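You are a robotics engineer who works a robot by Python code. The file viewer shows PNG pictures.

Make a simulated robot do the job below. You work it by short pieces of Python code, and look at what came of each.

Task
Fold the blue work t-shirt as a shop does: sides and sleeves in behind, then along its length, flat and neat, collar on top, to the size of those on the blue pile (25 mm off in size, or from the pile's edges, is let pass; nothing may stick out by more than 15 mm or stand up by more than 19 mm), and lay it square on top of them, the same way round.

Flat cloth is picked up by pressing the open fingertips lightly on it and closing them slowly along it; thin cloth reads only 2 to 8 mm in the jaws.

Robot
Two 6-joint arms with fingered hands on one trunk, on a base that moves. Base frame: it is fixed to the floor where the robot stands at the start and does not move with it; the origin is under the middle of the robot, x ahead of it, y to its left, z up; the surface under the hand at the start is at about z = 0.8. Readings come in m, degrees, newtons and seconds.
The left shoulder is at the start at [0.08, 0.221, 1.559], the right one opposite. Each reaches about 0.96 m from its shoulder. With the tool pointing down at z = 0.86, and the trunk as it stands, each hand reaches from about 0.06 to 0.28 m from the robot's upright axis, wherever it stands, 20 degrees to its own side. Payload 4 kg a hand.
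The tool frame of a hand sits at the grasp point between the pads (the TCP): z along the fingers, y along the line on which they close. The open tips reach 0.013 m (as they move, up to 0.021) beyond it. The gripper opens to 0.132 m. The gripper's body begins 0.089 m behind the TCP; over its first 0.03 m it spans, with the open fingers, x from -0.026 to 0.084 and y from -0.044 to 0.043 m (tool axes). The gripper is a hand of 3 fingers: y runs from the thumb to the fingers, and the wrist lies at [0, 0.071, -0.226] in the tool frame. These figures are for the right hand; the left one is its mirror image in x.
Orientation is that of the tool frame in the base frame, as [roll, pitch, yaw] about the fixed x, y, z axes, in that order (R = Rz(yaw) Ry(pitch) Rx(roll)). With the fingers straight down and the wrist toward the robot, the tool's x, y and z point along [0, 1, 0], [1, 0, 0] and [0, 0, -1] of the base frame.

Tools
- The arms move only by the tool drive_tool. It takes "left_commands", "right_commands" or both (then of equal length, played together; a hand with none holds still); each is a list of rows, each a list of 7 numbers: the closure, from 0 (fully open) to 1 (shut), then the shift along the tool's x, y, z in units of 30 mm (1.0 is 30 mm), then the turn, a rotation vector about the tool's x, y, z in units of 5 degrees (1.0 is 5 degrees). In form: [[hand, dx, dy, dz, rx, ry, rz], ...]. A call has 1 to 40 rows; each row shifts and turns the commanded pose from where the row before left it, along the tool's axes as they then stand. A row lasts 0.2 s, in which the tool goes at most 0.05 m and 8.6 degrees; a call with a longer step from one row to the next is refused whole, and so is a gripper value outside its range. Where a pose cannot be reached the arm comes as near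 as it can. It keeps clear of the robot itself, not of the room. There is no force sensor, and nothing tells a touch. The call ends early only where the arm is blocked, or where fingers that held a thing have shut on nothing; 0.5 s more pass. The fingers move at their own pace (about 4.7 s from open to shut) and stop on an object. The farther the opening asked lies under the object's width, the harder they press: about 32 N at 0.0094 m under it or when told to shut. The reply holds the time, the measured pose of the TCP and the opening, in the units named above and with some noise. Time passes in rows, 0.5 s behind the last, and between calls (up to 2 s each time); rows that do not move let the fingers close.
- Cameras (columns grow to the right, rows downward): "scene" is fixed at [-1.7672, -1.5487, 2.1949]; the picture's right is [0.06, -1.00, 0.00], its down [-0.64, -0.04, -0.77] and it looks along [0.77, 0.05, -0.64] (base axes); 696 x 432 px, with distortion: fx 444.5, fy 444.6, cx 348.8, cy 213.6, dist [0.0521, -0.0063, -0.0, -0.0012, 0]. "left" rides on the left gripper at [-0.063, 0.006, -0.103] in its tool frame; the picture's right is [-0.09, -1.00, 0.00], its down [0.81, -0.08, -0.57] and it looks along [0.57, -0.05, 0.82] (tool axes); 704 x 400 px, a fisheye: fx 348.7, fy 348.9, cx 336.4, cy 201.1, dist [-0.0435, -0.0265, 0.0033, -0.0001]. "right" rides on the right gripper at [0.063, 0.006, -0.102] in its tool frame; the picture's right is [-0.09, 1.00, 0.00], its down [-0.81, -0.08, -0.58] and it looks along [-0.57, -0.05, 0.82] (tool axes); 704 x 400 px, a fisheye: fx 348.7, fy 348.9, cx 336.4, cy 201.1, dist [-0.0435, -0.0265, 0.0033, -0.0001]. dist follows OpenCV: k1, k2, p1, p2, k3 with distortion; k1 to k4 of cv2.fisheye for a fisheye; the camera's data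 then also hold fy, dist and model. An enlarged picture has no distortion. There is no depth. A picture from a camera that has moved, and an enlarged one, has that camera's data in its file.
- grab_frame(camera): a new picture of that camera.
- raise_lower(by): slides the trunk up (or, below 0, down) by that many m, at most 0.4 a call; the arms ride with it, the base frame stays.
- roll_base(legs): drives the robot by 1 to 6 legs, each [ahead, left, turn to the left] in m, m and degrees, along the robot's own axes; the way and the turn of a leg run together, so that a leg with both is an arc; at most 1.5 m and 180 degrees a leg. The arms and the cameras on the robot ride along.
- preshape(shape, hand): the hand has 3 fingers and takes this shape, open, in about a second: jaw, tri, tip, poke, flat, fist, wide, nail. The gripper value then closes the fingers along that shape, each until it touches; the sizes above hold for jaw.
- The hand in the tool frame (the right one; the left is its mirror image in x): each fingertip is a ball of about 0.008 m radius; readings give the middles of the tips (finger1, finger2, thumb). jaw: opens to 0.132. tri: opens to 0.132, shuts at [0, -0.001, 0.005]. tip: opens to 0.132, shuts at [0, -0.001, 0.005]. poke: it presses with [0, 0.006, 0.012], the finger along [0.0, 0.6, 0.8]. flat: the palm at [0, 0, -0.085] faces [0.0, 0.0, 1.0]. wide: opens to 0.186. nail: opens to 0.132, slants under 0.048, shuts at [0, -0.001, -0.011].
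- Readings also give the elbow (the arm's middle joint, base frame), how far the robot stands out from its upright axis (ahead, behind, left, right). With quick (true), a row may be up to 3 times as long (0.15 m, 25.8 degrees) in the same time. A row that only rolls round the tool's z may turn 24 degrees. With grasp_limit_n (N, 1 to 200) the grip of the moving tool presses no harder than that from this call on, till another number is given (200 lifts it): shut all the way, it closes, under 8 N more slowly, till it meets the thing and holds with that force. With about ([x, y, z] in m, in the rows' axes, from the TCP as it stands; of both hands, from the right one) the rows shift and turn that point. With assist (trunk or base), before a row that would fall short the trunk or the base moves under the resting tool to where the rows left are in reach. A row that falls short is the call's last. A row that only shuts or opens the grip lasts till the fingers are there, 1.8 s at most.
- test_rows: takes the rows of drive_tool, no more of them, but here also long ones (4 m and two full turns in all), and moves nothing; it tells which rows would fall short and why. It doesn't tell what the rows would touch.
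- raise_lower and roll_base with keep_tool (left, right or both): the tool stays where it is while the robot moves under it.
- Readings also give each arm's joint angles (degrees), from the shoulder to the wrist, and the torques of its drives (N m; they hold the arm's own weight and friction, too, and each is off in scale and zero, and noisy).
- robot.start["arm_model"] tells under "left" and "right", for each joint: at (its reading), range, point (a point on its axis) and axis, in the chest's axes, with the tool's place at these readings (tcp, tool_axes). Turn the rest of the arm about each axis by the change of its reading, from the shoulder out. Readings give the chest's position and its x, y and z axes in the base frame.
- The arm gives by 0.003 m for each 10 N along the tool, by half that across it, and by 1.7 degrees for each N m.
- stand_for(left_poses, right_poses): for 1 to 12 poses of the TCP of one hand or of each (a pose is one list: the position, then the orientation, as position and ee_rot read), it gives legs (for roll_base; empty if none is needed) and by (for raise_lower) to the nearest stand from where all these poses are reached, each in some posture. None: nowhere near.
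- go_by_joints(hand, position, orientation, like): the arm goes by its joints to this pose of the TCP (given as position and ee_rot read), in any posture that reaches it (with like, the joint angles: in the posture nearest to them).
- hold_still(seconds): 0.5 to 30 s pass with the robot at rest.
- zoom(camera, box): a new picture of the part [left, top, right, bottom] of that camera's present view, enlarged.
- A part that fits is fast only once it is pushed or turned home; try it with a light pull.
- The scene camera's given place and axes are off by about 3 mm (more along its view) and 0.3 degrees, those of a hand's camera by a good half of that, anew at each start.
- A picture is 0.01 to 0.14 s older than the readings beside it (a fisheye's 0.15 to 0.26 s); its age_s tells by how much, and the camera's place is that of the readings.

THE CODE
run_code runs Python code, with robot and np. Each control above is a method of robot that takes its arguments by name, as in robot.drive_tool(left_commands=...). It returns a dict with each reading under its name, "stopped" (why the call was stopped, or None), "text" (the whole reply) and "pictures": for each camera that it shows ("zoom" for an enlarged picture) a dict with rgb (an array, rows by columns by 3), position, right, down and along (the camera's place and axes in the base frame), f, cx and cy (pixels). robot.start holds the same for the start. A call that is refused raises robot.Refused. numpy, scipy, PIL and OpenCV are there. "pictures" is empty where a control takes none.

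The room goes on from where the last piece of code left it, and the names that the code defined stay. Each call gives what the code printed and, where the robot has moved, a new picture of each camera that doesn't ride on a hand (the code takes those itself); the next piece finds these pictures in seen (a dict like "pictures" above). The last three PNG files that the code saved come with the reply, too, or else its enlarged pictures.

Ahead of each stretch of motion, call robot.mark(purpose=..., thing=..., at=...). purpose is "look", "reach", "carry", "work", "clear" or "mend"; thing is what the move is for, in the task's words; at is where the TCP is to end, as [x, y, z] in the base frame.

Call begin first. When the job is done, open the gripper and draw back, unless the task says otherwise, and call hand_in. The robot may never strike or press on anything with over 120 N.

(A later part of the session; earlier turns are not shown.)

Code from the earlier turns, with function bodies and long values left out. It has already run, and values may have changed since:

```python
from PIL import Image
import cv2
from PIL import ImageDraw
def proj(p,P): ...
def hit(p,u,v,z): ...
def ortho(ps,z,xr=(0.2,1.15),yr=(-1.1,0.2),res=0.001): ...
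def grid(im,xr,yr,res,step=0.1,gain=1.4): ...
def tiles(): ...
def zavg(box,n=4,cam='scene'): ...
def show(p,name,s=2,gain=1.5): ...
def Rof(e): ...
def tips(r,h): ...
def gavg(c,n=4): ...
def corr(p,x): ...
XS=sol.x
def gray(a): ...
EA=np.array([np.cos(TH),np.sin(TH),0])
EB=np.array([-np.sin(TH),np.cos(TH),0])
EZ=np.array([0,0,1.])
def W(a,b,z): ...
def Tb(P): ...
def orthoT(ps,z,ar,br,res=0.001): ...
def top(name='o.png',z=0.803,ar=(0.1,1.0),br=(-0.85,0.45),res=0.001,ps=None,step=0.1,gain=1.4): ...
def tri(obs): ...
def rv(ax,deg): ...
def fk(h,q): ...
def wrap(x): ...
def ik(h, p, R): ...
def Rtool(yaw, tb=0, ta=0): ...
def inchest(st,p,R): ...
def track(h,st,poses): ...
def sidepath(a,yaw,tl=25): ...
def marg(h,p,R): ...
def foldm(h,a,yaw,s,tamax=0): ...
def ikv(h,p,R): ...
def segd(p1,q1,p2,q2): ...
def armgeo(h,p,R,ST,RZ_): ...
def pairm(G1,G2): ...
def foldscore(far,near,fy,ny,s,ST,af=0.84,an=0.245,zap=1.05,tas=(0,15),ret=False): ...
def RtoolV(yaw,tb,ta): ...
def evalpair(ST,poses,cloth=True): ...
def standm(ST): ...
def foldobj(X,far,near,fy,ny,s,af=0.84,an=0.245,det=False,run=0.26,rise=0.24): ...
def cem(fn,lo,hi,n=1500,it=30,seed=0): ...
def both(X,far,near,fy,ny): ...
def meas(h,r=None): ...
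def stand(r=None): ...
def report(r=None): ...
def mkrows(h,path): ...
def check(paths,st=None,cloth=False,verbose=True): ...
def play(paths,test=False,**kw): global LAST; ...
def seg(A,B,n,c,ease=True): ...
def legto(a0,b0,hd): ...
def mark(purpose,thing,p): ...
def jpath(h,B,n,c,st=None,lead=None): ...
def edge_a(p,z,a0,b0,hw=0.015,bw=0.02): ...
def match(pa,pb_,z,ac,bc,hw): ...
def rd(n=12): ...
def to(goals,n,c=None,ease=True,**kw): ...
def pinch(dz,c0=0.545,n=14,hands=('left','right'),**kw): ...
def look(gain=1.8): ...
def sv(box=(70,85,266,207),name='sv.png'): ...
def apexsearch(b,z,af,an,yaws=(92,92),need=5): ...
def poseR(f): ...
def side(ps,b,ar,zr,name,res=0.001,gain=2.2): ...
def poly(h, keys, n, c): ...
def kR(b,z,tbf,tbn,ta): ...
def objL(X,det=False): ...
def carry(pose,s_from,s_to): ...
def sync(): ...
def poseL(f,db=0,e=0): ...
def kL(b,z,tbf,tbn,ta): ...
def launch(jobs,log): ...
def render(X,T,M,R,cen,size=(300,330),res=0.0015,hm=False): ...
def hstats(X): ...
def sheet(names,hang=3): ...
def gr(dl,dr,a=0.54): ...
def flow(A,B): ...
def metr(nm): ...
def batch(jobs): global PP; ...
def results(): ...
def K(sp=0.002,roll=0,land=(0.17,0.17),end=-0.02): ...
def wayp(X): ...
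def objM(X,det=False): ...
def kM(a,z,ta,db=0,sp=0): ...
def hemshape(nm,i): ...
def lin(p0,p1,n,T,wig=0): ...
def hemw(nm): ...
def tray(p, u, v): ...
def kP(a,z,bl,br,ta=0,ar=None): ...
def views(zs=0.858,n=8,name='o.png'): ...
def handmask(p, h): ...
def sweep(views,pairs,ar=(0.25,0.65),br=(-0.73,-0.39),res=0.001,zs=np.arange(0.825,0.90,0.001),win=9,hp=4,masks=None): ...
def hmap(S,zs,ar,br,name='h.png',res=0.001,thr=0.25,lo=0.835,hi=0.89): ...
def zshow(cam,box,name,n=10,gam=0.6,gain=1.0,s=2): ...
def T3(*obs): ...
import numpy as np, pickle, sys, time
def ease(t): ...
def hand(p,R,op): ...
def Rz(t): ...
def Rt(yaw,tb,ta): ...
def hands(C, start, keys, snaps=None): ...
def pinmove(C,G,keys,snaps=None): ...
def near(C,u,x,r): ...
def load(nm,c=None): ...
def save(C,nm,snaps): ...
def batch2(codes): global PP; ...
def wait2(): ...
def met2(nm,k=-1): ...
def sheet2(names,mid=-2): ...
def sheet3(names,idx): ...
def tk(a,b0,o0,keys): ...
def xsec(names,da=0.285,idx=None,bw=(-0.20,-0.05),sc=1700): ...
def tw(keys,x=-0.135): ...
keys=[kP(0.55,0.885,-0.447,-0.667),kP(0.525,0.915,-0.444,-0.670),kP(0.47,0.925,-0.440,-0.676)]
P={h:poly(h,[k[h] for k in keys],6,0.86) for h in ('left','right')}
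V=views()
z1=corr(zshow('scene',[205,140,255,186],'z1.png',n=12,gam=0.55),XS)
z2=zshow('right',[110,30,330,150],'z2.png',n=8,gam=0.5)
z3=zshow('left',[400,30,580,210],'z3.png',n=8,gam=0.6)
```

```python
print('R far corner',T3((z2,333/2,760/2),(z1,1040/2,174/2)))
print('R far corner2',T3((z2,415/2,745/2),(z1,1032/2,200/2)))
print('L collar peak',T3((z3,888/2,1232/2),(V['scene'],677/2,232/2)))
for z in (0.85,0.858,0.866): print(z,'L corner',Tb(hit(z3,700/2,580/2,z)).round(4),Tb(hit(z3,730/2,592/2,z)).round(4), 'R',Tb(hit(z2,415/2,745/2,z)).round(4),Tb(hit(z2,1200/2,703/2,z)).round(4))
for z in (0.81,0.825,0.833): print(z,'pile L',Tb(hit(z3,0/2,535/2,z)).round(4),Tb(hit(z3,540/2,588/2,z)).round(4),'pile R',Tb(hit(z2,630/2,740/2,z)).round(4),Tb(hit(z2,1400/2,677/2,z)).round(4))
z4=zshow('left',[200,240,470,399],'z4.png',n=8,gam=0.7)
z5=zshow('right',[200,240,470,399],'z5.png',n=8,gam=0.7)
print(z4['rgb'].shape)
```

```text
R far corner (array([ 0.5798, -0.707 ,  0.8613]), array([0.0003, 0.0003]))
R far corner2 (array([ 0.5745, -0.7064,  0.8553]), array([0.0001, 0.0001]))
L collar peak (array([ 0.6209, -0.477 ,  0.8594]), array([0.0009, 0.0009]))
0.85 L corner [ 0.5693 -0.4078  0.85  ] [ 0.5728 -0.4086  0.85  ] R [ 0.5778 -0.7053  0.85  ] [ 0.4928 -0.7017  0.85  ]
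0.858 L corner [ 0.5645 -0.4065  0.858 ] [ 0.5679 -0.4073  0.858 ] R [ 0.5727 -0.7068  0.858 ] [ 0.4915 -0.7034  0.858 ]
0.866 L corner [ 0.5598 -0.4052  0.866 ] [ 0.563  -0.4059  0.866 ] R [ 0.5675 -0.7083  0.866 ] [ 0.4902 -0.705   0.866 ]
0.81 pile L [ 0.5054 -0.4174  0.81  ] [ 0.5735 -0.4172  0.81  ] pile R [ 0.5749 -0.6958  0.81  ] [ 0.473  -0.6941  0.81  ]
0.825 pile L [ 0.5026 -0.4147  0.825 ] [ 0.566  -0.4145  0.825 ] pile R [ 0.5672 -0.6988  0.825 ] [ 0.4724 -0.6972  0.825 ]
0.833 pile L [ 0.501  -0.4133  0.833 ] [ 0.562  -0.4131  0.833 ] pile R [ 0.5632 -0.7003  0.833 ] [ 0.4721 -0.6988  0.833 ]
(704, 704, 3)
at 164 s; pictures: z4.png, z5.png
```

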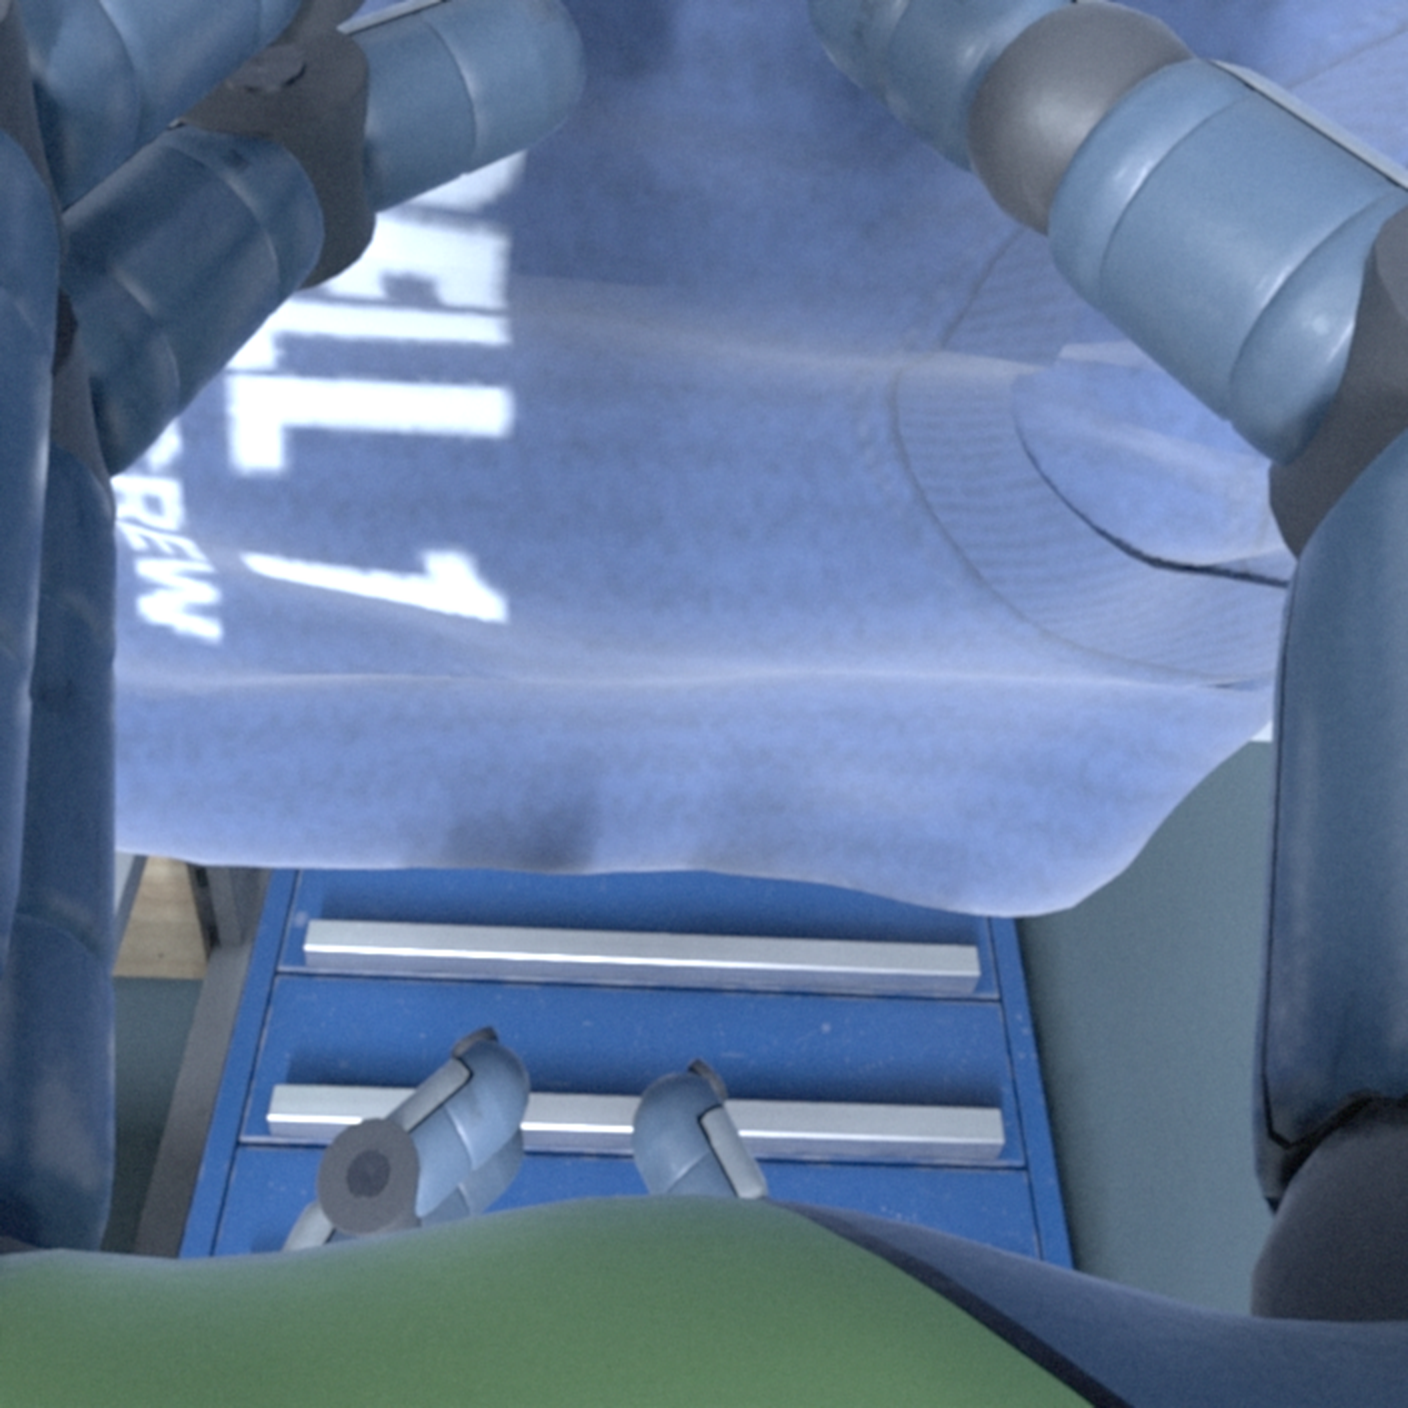

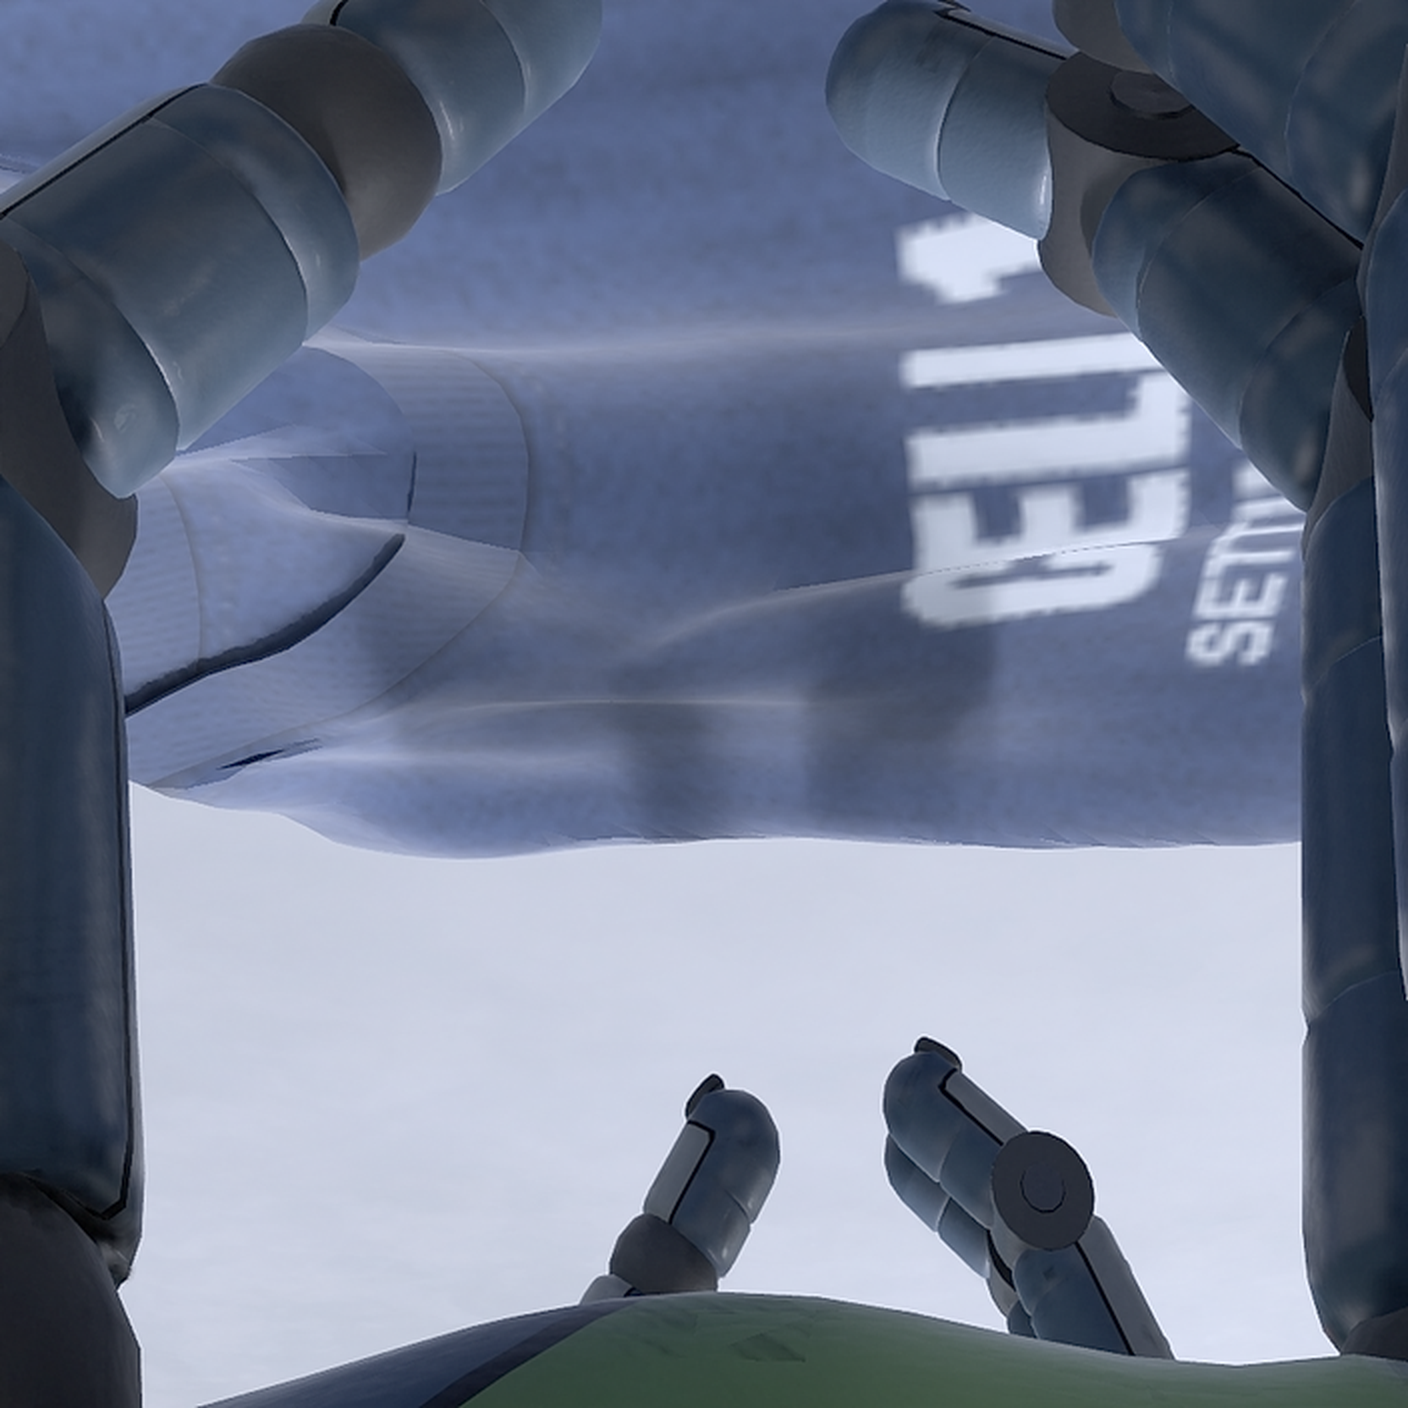

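```python
def tiles(cam,n=10,boxes=None):
    if boxes is None:
        xs=(140,300,460) if cam=='left' else (220,380,540)
        boxes=[[x-105,y-100,x+105,y+100] for x in xs for y in (125,290)]
    out=[]
    for bx in boxes:
        ps=[robot.zoom(camera=cam,box=bx)['pictures']['zoom'] for _ in range(n)]
        p=dict(ps[0]); p['g']=np.log(np.mean([q['rgb'].astype(np.float32) for q in ps],0).mean(2)+3).astype(np.float32); p['rgb']=np.mean([q['rgb'] for q in ps],0).astype(np.uint8); out.append(p)
    return out
def rectT(T,P,sel=None):
    ims=[];sc=[]
    for p in T:
        uv=proj(p,P).astype(np.float32); H,W=p['g'].shape
        ims.append(cv2.remap(p['g'],uv[...,0],uv[...,1],cv2.INTER_LINEAR,borderMode=cv2.BORDER_REPLICATE))
        sc.append(np.minimum(np.minimum(uv[...,0],W-1-uv[...,0]),np.minimum(uv[...,1],H-1-uv[...,1])))
    return np.array(ims),np.array(sc)
def feat(T,P,lo=1.4,hp=6):
    ims,sc=rectT(T,P); F=np.zeros(P.shape[:2],np.float32); Wt=np.zeros_like(F)
    for im,s in zip(ims,sc):
        w=np.clip((s-20)/60,0,1).astype(np.float32)
        if w.max()==0: continue
        f=cv2.GaussianBlur(im,(0,0),lo)-cv2.GaussianBlur(im,(0,0),hp); F+=f*w; Wt+=w
    F/=np.maximum(Wt,1e-3); s=np.sqrt(cv2.GaussianBlur(F*F,(0,0),5))+0.001
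    return F/s
def sweep2(TT,pairs,ar=(0.25,0.63),br=(-0.72,-0.40),res=0.0005,zs=np.arange(0.845,0.8851,0.0005),win=9):
    xs=np.arange(ar[1],ar[0],-res); ys=np.arange(br[1],br[0],-res); A,B=np.meshgrid(xs,ys,indexing='ij')
    S=np.zeros((len(pairs),len(zs),(A.shape[0]+1)//2,(A.shape[1]+1)//2),np.float32)
    for iz,z in enumerate(zs):
        P=A[...,None]*EA+B[...,None]*EB+z*EZ
        F={k:feat(T,P) for k,T in TT.items()}
        for ip,(k1,k2) in enumerate(pairs): S[ip,iz]=cv2.GaussianBlur(F[k1]*F[k2],(0,0),win)[::2,::2]
    return S,zs,ar,br
import time; t0=time.time()
TL0=tiles('left'); TR0=tiles('right'); print(time.time()-t0)
xs=np.arange(0.63,0.25,-0.0005); ys=np.arange(-0.40,-0.72,-0.0005); A_,B_=np.meshgrid(xs,ys,indexing='ij'); P_=A_[...,None]*EA+B_[...,None]*EB+0.863*EZ
Image.fromarray(np.hstack([np.clip(128+50*feat(T,P_),0,255).astype(np.uint8) for T in (TL0,TR0)])).save('f.png'); print(time.time()-t0)
```

```text
80.76747107505798
81.05285549163818
at 164 s; pictures: f.png
```

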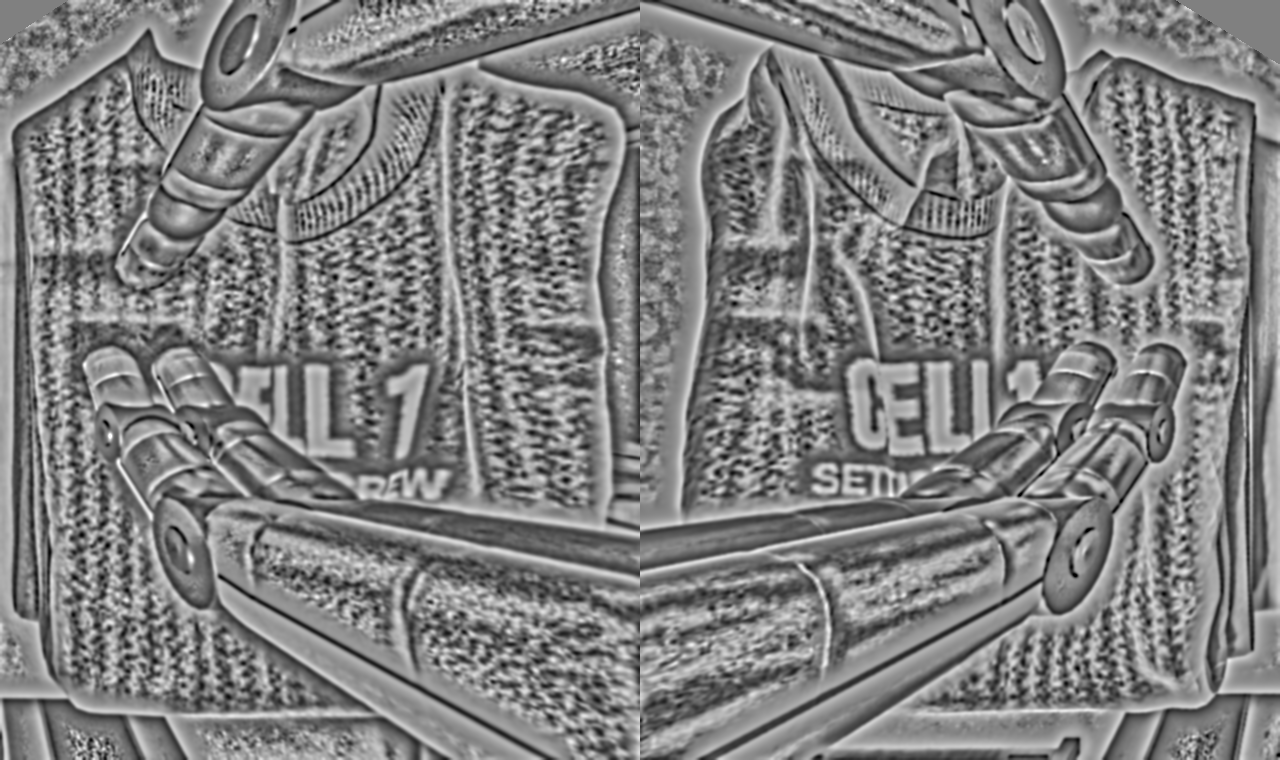

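```python
keys=[kP(0.41,0.905,-0.440,-0.676)]
P={h:poly(h,[k[h] for k in keys],4,0.86) for h in ('left','right')}
m,G=check(P)
mark('reach','blue work t-shirt',[0.41,-0.676,0.905])
r=play(P)
t0=time.time()
TL1=tiles('left',8); TR1=tiles('right',6); print(time.time()-t0)
```

```text
margin [11. 12. 14. 15.]
left jm [11. 12. 14. 15.] 
  q_end [ -18.   -9.    0.   98.  -14.  -51. -157.]
right jm [14. 15. 17. 18.] 
  q_end [ -19.  -10.    0.   99.  -16.  -52. -154.]
t 165.1 stopped None stand [-0.041 -0.566  1.     1.55 ]
left [ 0.4109 -0.4406  0.9052] err mm [ 0.9 -0.6  0.2] deg [-0. -0.  0.] open 0.0187 tipz [0.9009 0.9001 0.9015] q [-18.2, -8.9, 0.0, 98.1, -14.1, -51.3, -157.7] tq [-0.53, 6.8, -0.7, 5.77, -0.49, 0.57, -0.06]
right [ 0.4111 -0.6752  0.9054] err mm [1.1 0.8 0.4] deg [0.1 0.1 0. ] open 0.019 tipz [0.9012 0.9    0.9005] q [-19.5, -9.1, 0.0, 98.4, -16.5, -52.2, -153.7] tq [-0.79, 5.52, 0.87, 7.05, -0.21, 0.42, 0.0]
61.42846369743347
at 165 s; pictures: scene, 1458_zoom.png, 1459_zoom.png, 1460_zoom.png
```

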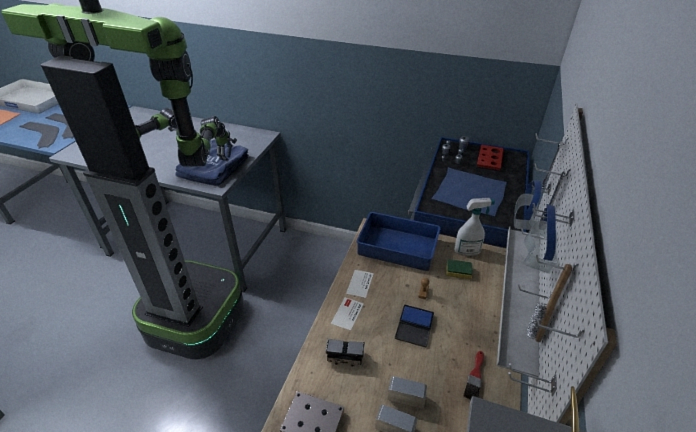

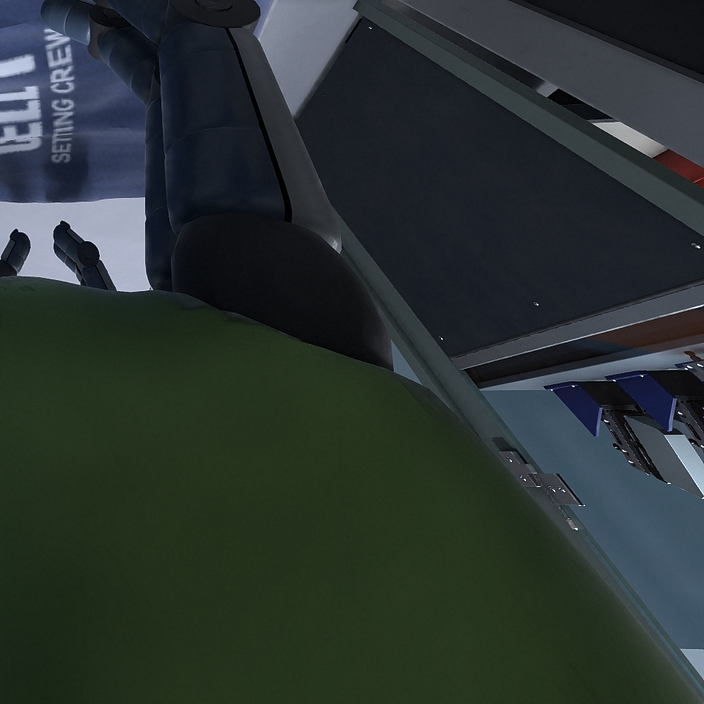

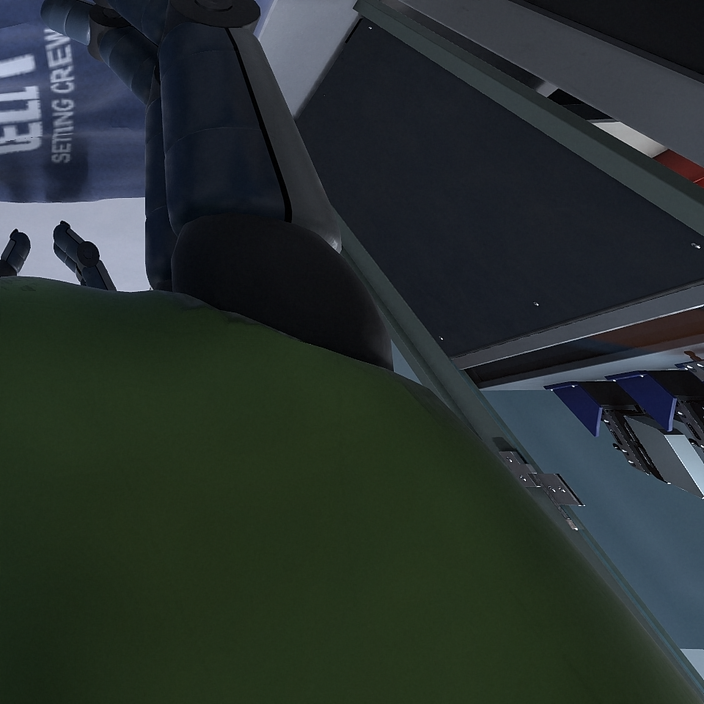

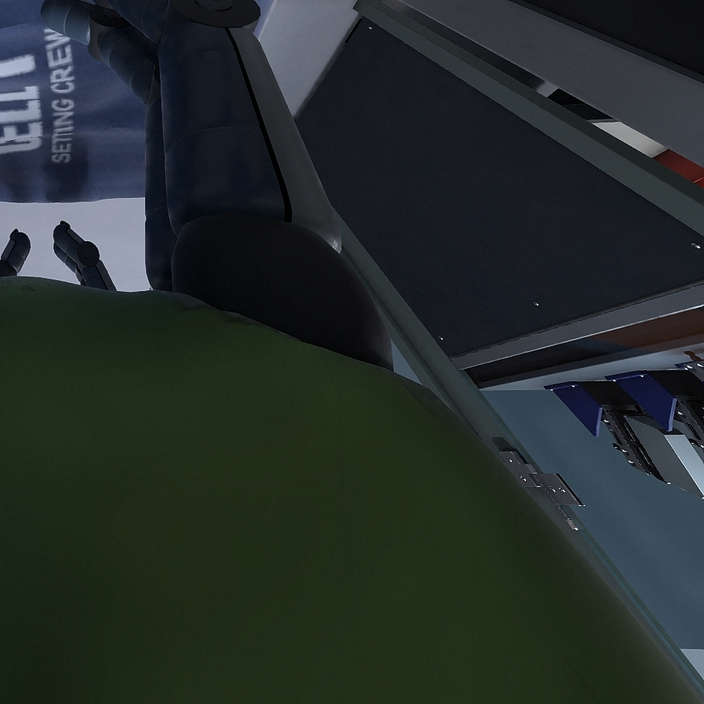

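```python
t0=time.time()
S,zs,ar,br=sweep2({'l0':TL0,'l1':TL1,'r0':TR0,'r1':TR1},[('l0','l1'),('r0','r1')],zs=np.arange(0.84,0.8901,0.001),win=8)
I1,Z1,c1=hmap(S[:1],zs,ar,br,thr=0.45,lo=0.845,hi=0.88); I2,Z2,c2=hmap(S[1:],zs,ar,br,thr=0.45,lo=0.845,hi=0.88)
Image.fromarray(np.hstack([np.array(I1),np.array(I2)])).resize((1792,1064),Image.LANCZOS).save('h.png'); print(time.time()-t0)
```

```text
20.57502293586731
at 165 s; pictures: h.png
```

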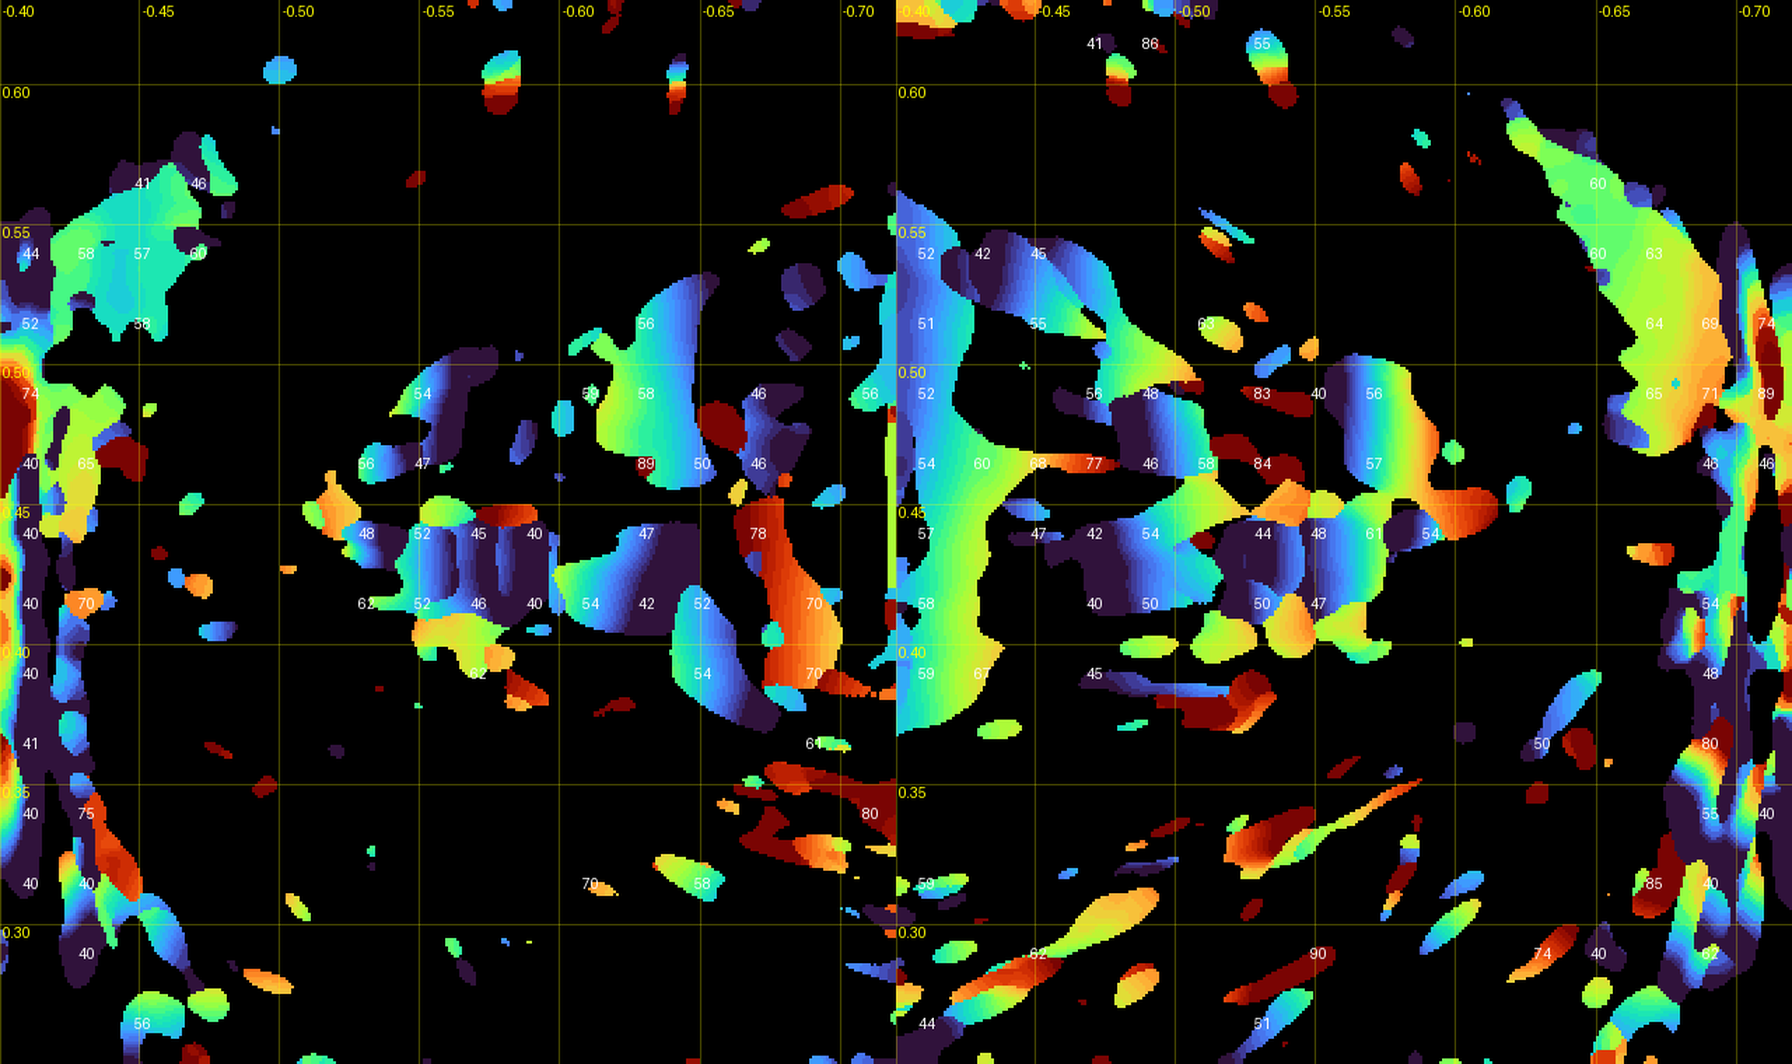

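```python
def patchmatch(T0,T1,z0=0.865,ar=(0.25,0.63),br=(-0.72,-0.40),res=0.0004,hw=16,sa=30,sb=22,step=22,thr=0.55,lo=1.3,hp=6,emax=0.004):
    xs=np.arange(ar[1],ar[0],-res); ys=np.arange(br[1],br[0],-res); A,B=np.meshgrid(xs,ys,indexing='ij'); P=A[...,None]*EA+B[...,None]*EB+z0*EZ
    F0=feat(T0,P,lo,hp).astype(np.float32); F1=feat(T1,P,lo,hp).astype(np.float32)
    c0=np.mean([p['position'] for p in T0],0); c1=np.mean([p['position'] for p in T1],0)
    pad=hw+max(sa,sb); F1p=np.pad(F1,pad); out=[]
    for i in range(hw,len(xs)-hw,step):
        for j in range(hw,len(ys)-hw,step):
            t=F0[i-hw:i+hw+1,j-hw:j+hw+1]
            if t.std()<0.3: continue
            s=F1p[i+pad-hw-sa:i+pad+hw+sa+1,j+pad-hw-sb:j+pad+hw+sb+1]
            R=cv2.matchTemplate(s,t,cv2.TM_CCOEFF_NORMED); k=np.unravel_index(R.argmax(),R.shape); c=R[k]
            if c<thr or k[0] in (0,R.shape[0]-1) or k[1] in (0,R.shape[1]-1): continue
            R2=R.copy(); R2[max(0,k[0]-4):k[0]+5,max(0,k[1]-4):k[1]+5]=-1
            if c-R2.max()<0.1: continue
            def sub(a,b,c_): return 0.5*(a-c_)/(a-2*b+c_)
            di=k[0]-sa+sub(R[k[0]-1,k[1]],c,R[k[0]+1,k[1]]); dj=k[1]-sb+sub(R[k[0],k[1]-1],c,R[k[0],k[1]+1])
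            X0=P[i,j]; X1=X0-di*res*EA-dj*res*EB
            d0=X0-c0; d1=X1-c1; tt=np.linalg.lstsq(np.c_[d0,-d1],c1-c0,rcond=None)[0]
            Y0=c0+tt[0]*d0; Y1=c1+tt[1]*d1; e=np.linalg.norm(Y0-Y1)
            if e<emax: out.append(np.r_[Tb((Y0+Y1)/2),c,e])
    return np.array(out)
def plotpts(sets,name='h.png',ar=(0.25,0.63),br=(-0.72,-0.40),res=0.00036):
    ims=[]
    for pts in sets:
        H=int((ar[1]-ar[0])/res); W=int((br[1]-br[0])/res)
        I=grid(np.zeros((H,W,3),np.uint8),ar,br,res,0.05,1.0); d=ImageDraw.Draw(I)
        for a,b,z,c,e in pts:
            col=cv2.applyColorMap(np.uint8([[np.clip((z-0.845)/0.035*255,0,255)]]),cv2.COLORMAP_TURBO)[0,0,::-1]
            x=(br[1]-b)/res; y=(ar[1]-a)/res; d.rectangle([x-11,y-9,x+11,y+9],fill=tuple(int(v) for v in col)); d.text((x-6,y-5),'%d'%round((z-0.8)*1000),fill=(0,0,0) if z>0.85 else (255,255,255))
        ims.append(np.array(I))
    Image.fromarray(np.hstack(ims)).save(name)
pl=patchmatch(TL0,TL1); pr=patchmatch(TR0,TR1); print(len(pl),len(pr),np.median(pl[:,4]),np.median(pr[:,4]))
plotpts([pl,pr])
print(np.std([p['position'] for p in TL0],0),np.std([p['position'] for p in TR1],0))
```

```text
341 286 0.0016886133992651152 0.0013606485286543134
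[0. 0. 0.] [0. 0. 0.]
at 165 s; pictures: h.png
```

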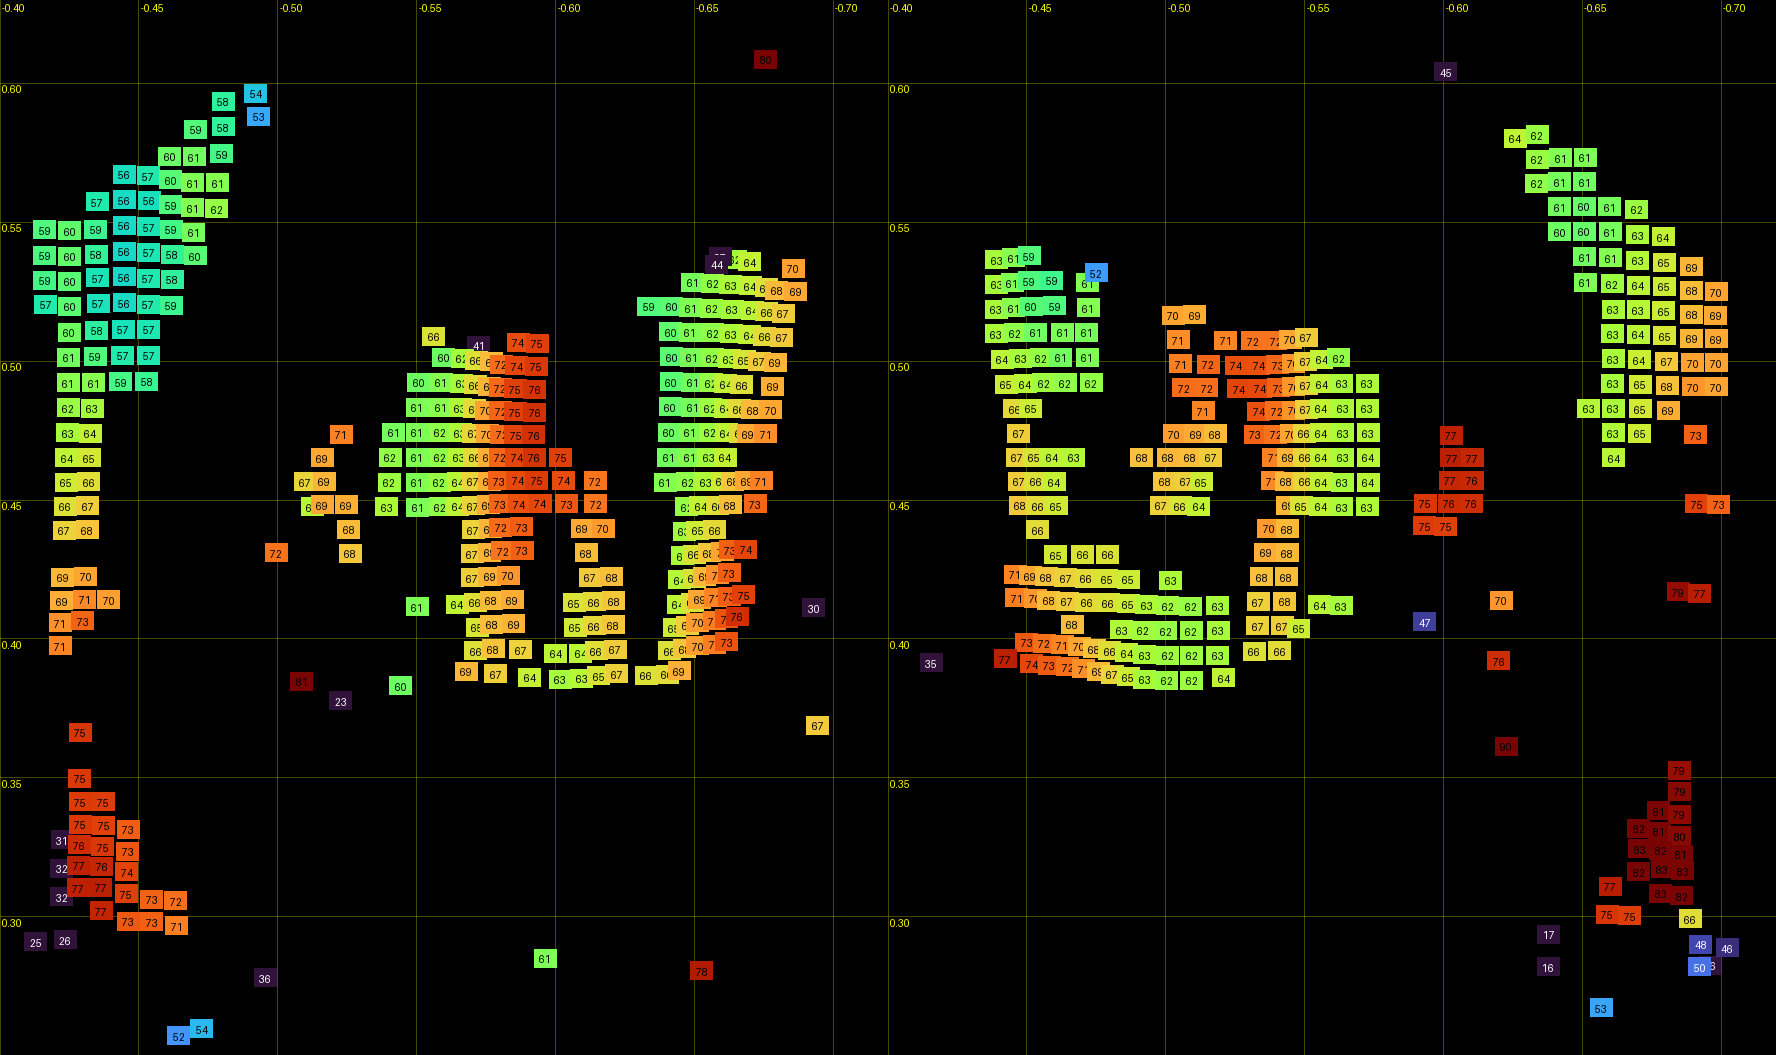

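```python
def lrmatch(T0,T1,z0=0.865,ar=(0.25,0.63),br=(-0.76,-0.36),res=0.0005,hw=14,sa=8,sb=90,step=16,thr=0.55,lo=1.2,hp=5,scales=(0.5,0.6,0.72,0.85,1,1.18,1.4,1.67,2.0),shears=(-0.35,0,0.35),marg=0.07):
    xs=np.arange(ar[1],ar[0],-res); ys=np.arange(br[1],br[0],-res); A,B=np.meshgrid(xs,ys,indexing='ij'); P=A[...,None]*EA+B[...,None]*EB+z0*EZ
    F0=feat(T0,P,lo,hp).astype(np.float32); F1=feat(T1,P,lo,hp).astype(np.float32)
    c0=np.mean([p['position'] for p in T0],0); c1=np.mean([p['position'] for p in T1],0)
    pad=hw+max(sa,sb); F1p=np.pad(F1,pad); out=[]; I,J=np.mgrid[-hw:hw+1,-hw:hw+1].astype(np.float32)
    for i in range(hw,len(xs)-hw,step):
        for j in range(hw,len(ys)-hw,step):
            if not(-0.71<ys[j]<-0.405) or F0[i-hw:i+hw+1,j-hw:j+hw+1].std()<0.3: continue
            s=F1p[i+pad-hw-sa:i+pad+hw+sa+1,j+pad-hw-sb:j+pad+hw+sb+1]; R=None
            for sc in scales:
                for sh in shears:
                    t=cv2.remap(F0,(j+J*sc+sh*I).astype(np.float32),(i+I).astype(np.float32),cv2.INTER_LINEAR)
                    Q=cv2.matchTemplate(s,t,cv2.TM_CCOEFF_NORMED); R=Q if R is None else np.maximum(R,Q)
            k=np.unravel_index(R.argmax(),R.shape); c=R[k]
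            if c<thr or k[0] in (0,R.shape[0]-1) or k[1] in (0,R.shape[1]-1): continue
            R2=R.copy(); R2[max(0,k[0]-3):k[0]+4,max(0,k[1]-7):k[1]+8]=-1
            if c-R2.max()<marg: continue
            X0=P[i,j]; X1=X0-(k[0]-sa)*res*EA-(k[1]-sb)*res*EB
            d0=X0-c0; d1=X1-c1; tt=np.linalg.lstsq(np.c_[d0,-d1],c1-c0,rcond=None)[0]
            Y0=c0+tt[0]*d0; Y1=c1+tt[1]*d1
            out.append(np.r_[Tb((Y0+Y1)/2),c,(Y0-Y1)@EA])
    return np.array(out)
t0=time.time()
q0=np.vstack([lrmatch(TL0,TR0),lrmatch(TR0,TL0)*[1,1,1,1,-1]]); q1=np.vstack([lrmatch(TL1,TR1),lrmatch(TR1,TL1)*[1,1,1,1,-1]])
print(len(q0),len(q1),np.percentile(q0[:,4],[10,50,90]),np.percentile(q1[:,4],[10,50,90]),time.time()-t0)
plotpts([q0,q1])
```

```text
613 499 [-0.00241933 -0.00189136  0.00104127] [-0.00277427 -0.00227757  0.00095551] 15.260891675949097
at 165 s; pictures: h.png
```

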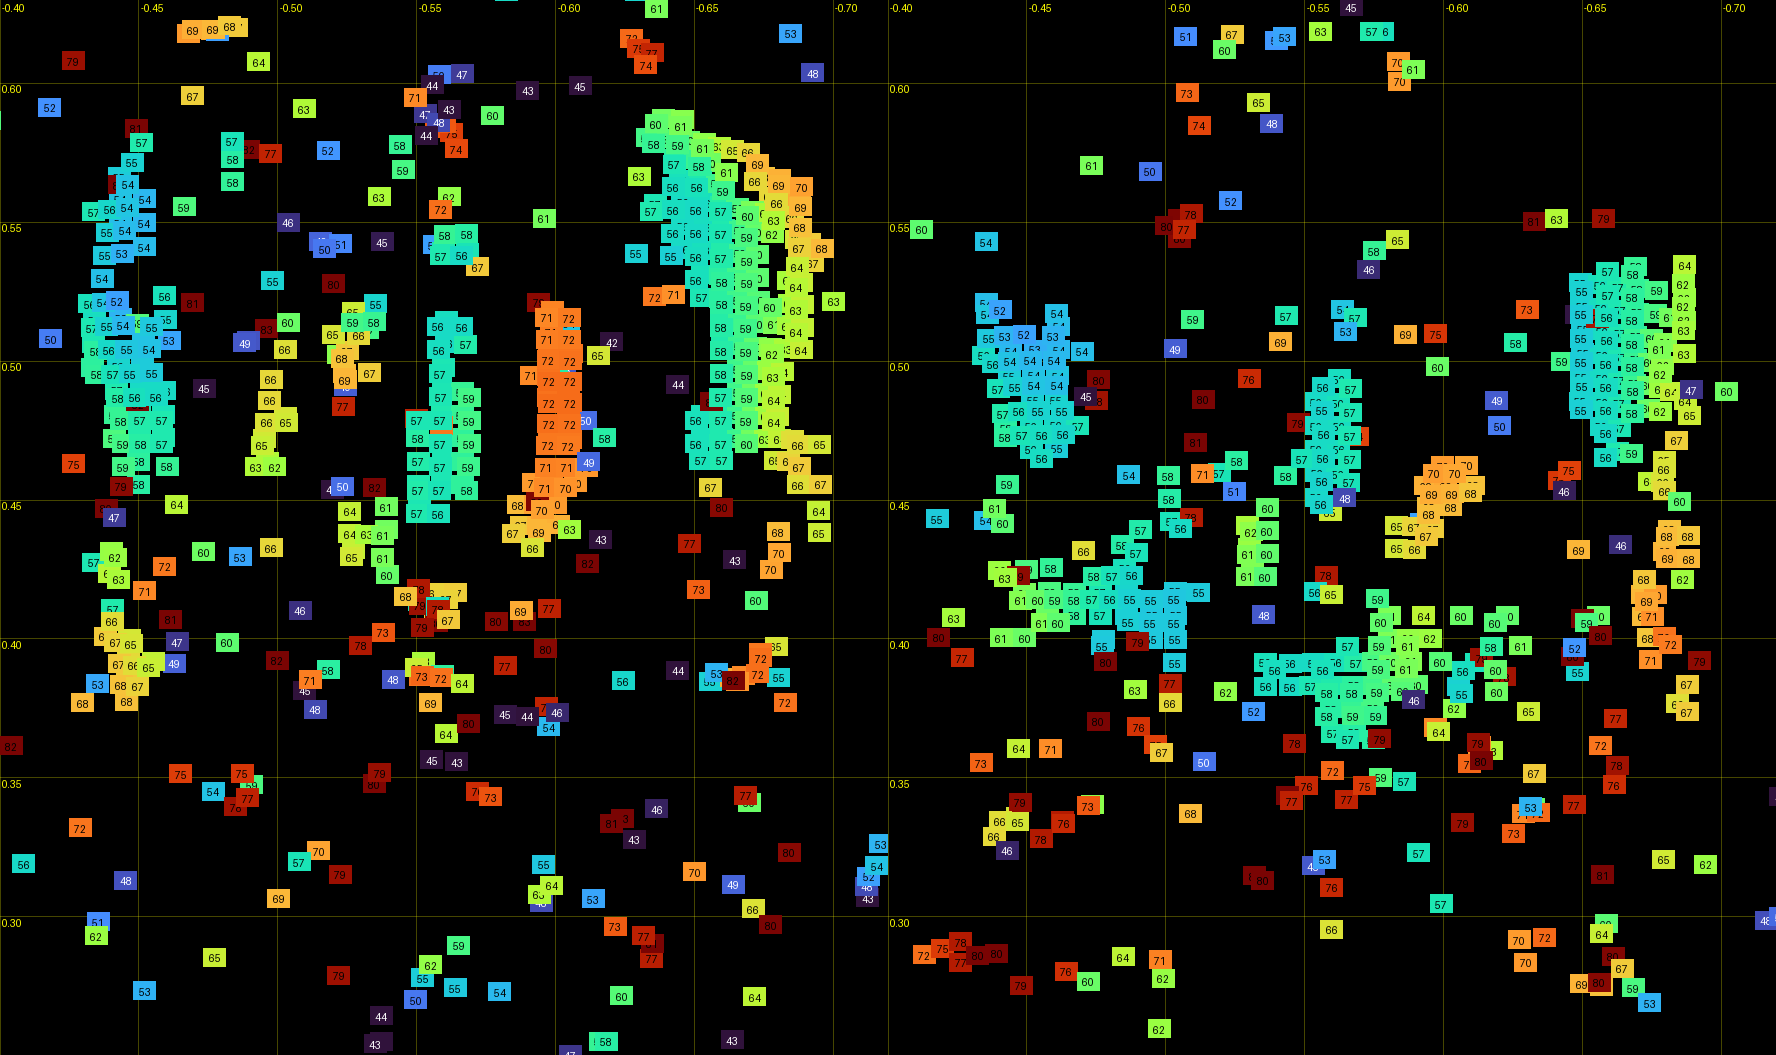

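```python
keys=[kP(0.41,0.874,-0.436,-0.678),kP(0.41,0.8575,-0.436,-0.679)]
P={h:poly(h,[k[h] for k in keys],5,0.86) for h in ('left','right')}
for h in P: P[h]+= [P[h][-1]]*2
m,G=check(P)
mark('work','blue work t-shirt',[0.41,-0.679,0.8575])
r=play(P)
V=views(n=4)
```

```text
margin [15. 15. 15. 16. 16. 16. 16.]
left jm [15. 15. 15. 16. 16. 16. 16.] 
  q_end [ -18.   -8.    0.   89.  -16.  -43. -156.]
right jm [18. 19. 20. 20. 21. 21. 21.] 
  q_end [ -19.   -8.    0.   89.  -18.  -44. -151.]
t 167.0 stopped None stand [-0.041 -0.566  1.     1.55 ]
left [ 0.4108 -0.4367  0.8602] err mm [ 0.8 -0.7  2.7] deg [-0.1 -0.1  0. ] open 0.018 tipz [0.8558 0.8551 0.8565] q [-17.4, -7.7, 0.0, 89.2, -15.2, -43.6, -156.1] tq [-0.22, 4.18, -0.61, 4.35, -0.46, 0.3, -0.2]
right [ 0.4106 -0.678   0.8606] err mm [0.6 1.  3.1] deg [ 0.1 -0.1  0.1] open 0.019 tipz [0.8563 0.8551 0.8557] q [-19.0, -8.0, 0.0, 89.6, -18.1, -44.7, -151.3] tq [-0.75, 4.12, 0.87, 3.92, 0.28, 0.03, 0.04]
at 167 s; pictures: scene, o.png, hands.png, sv.png
```

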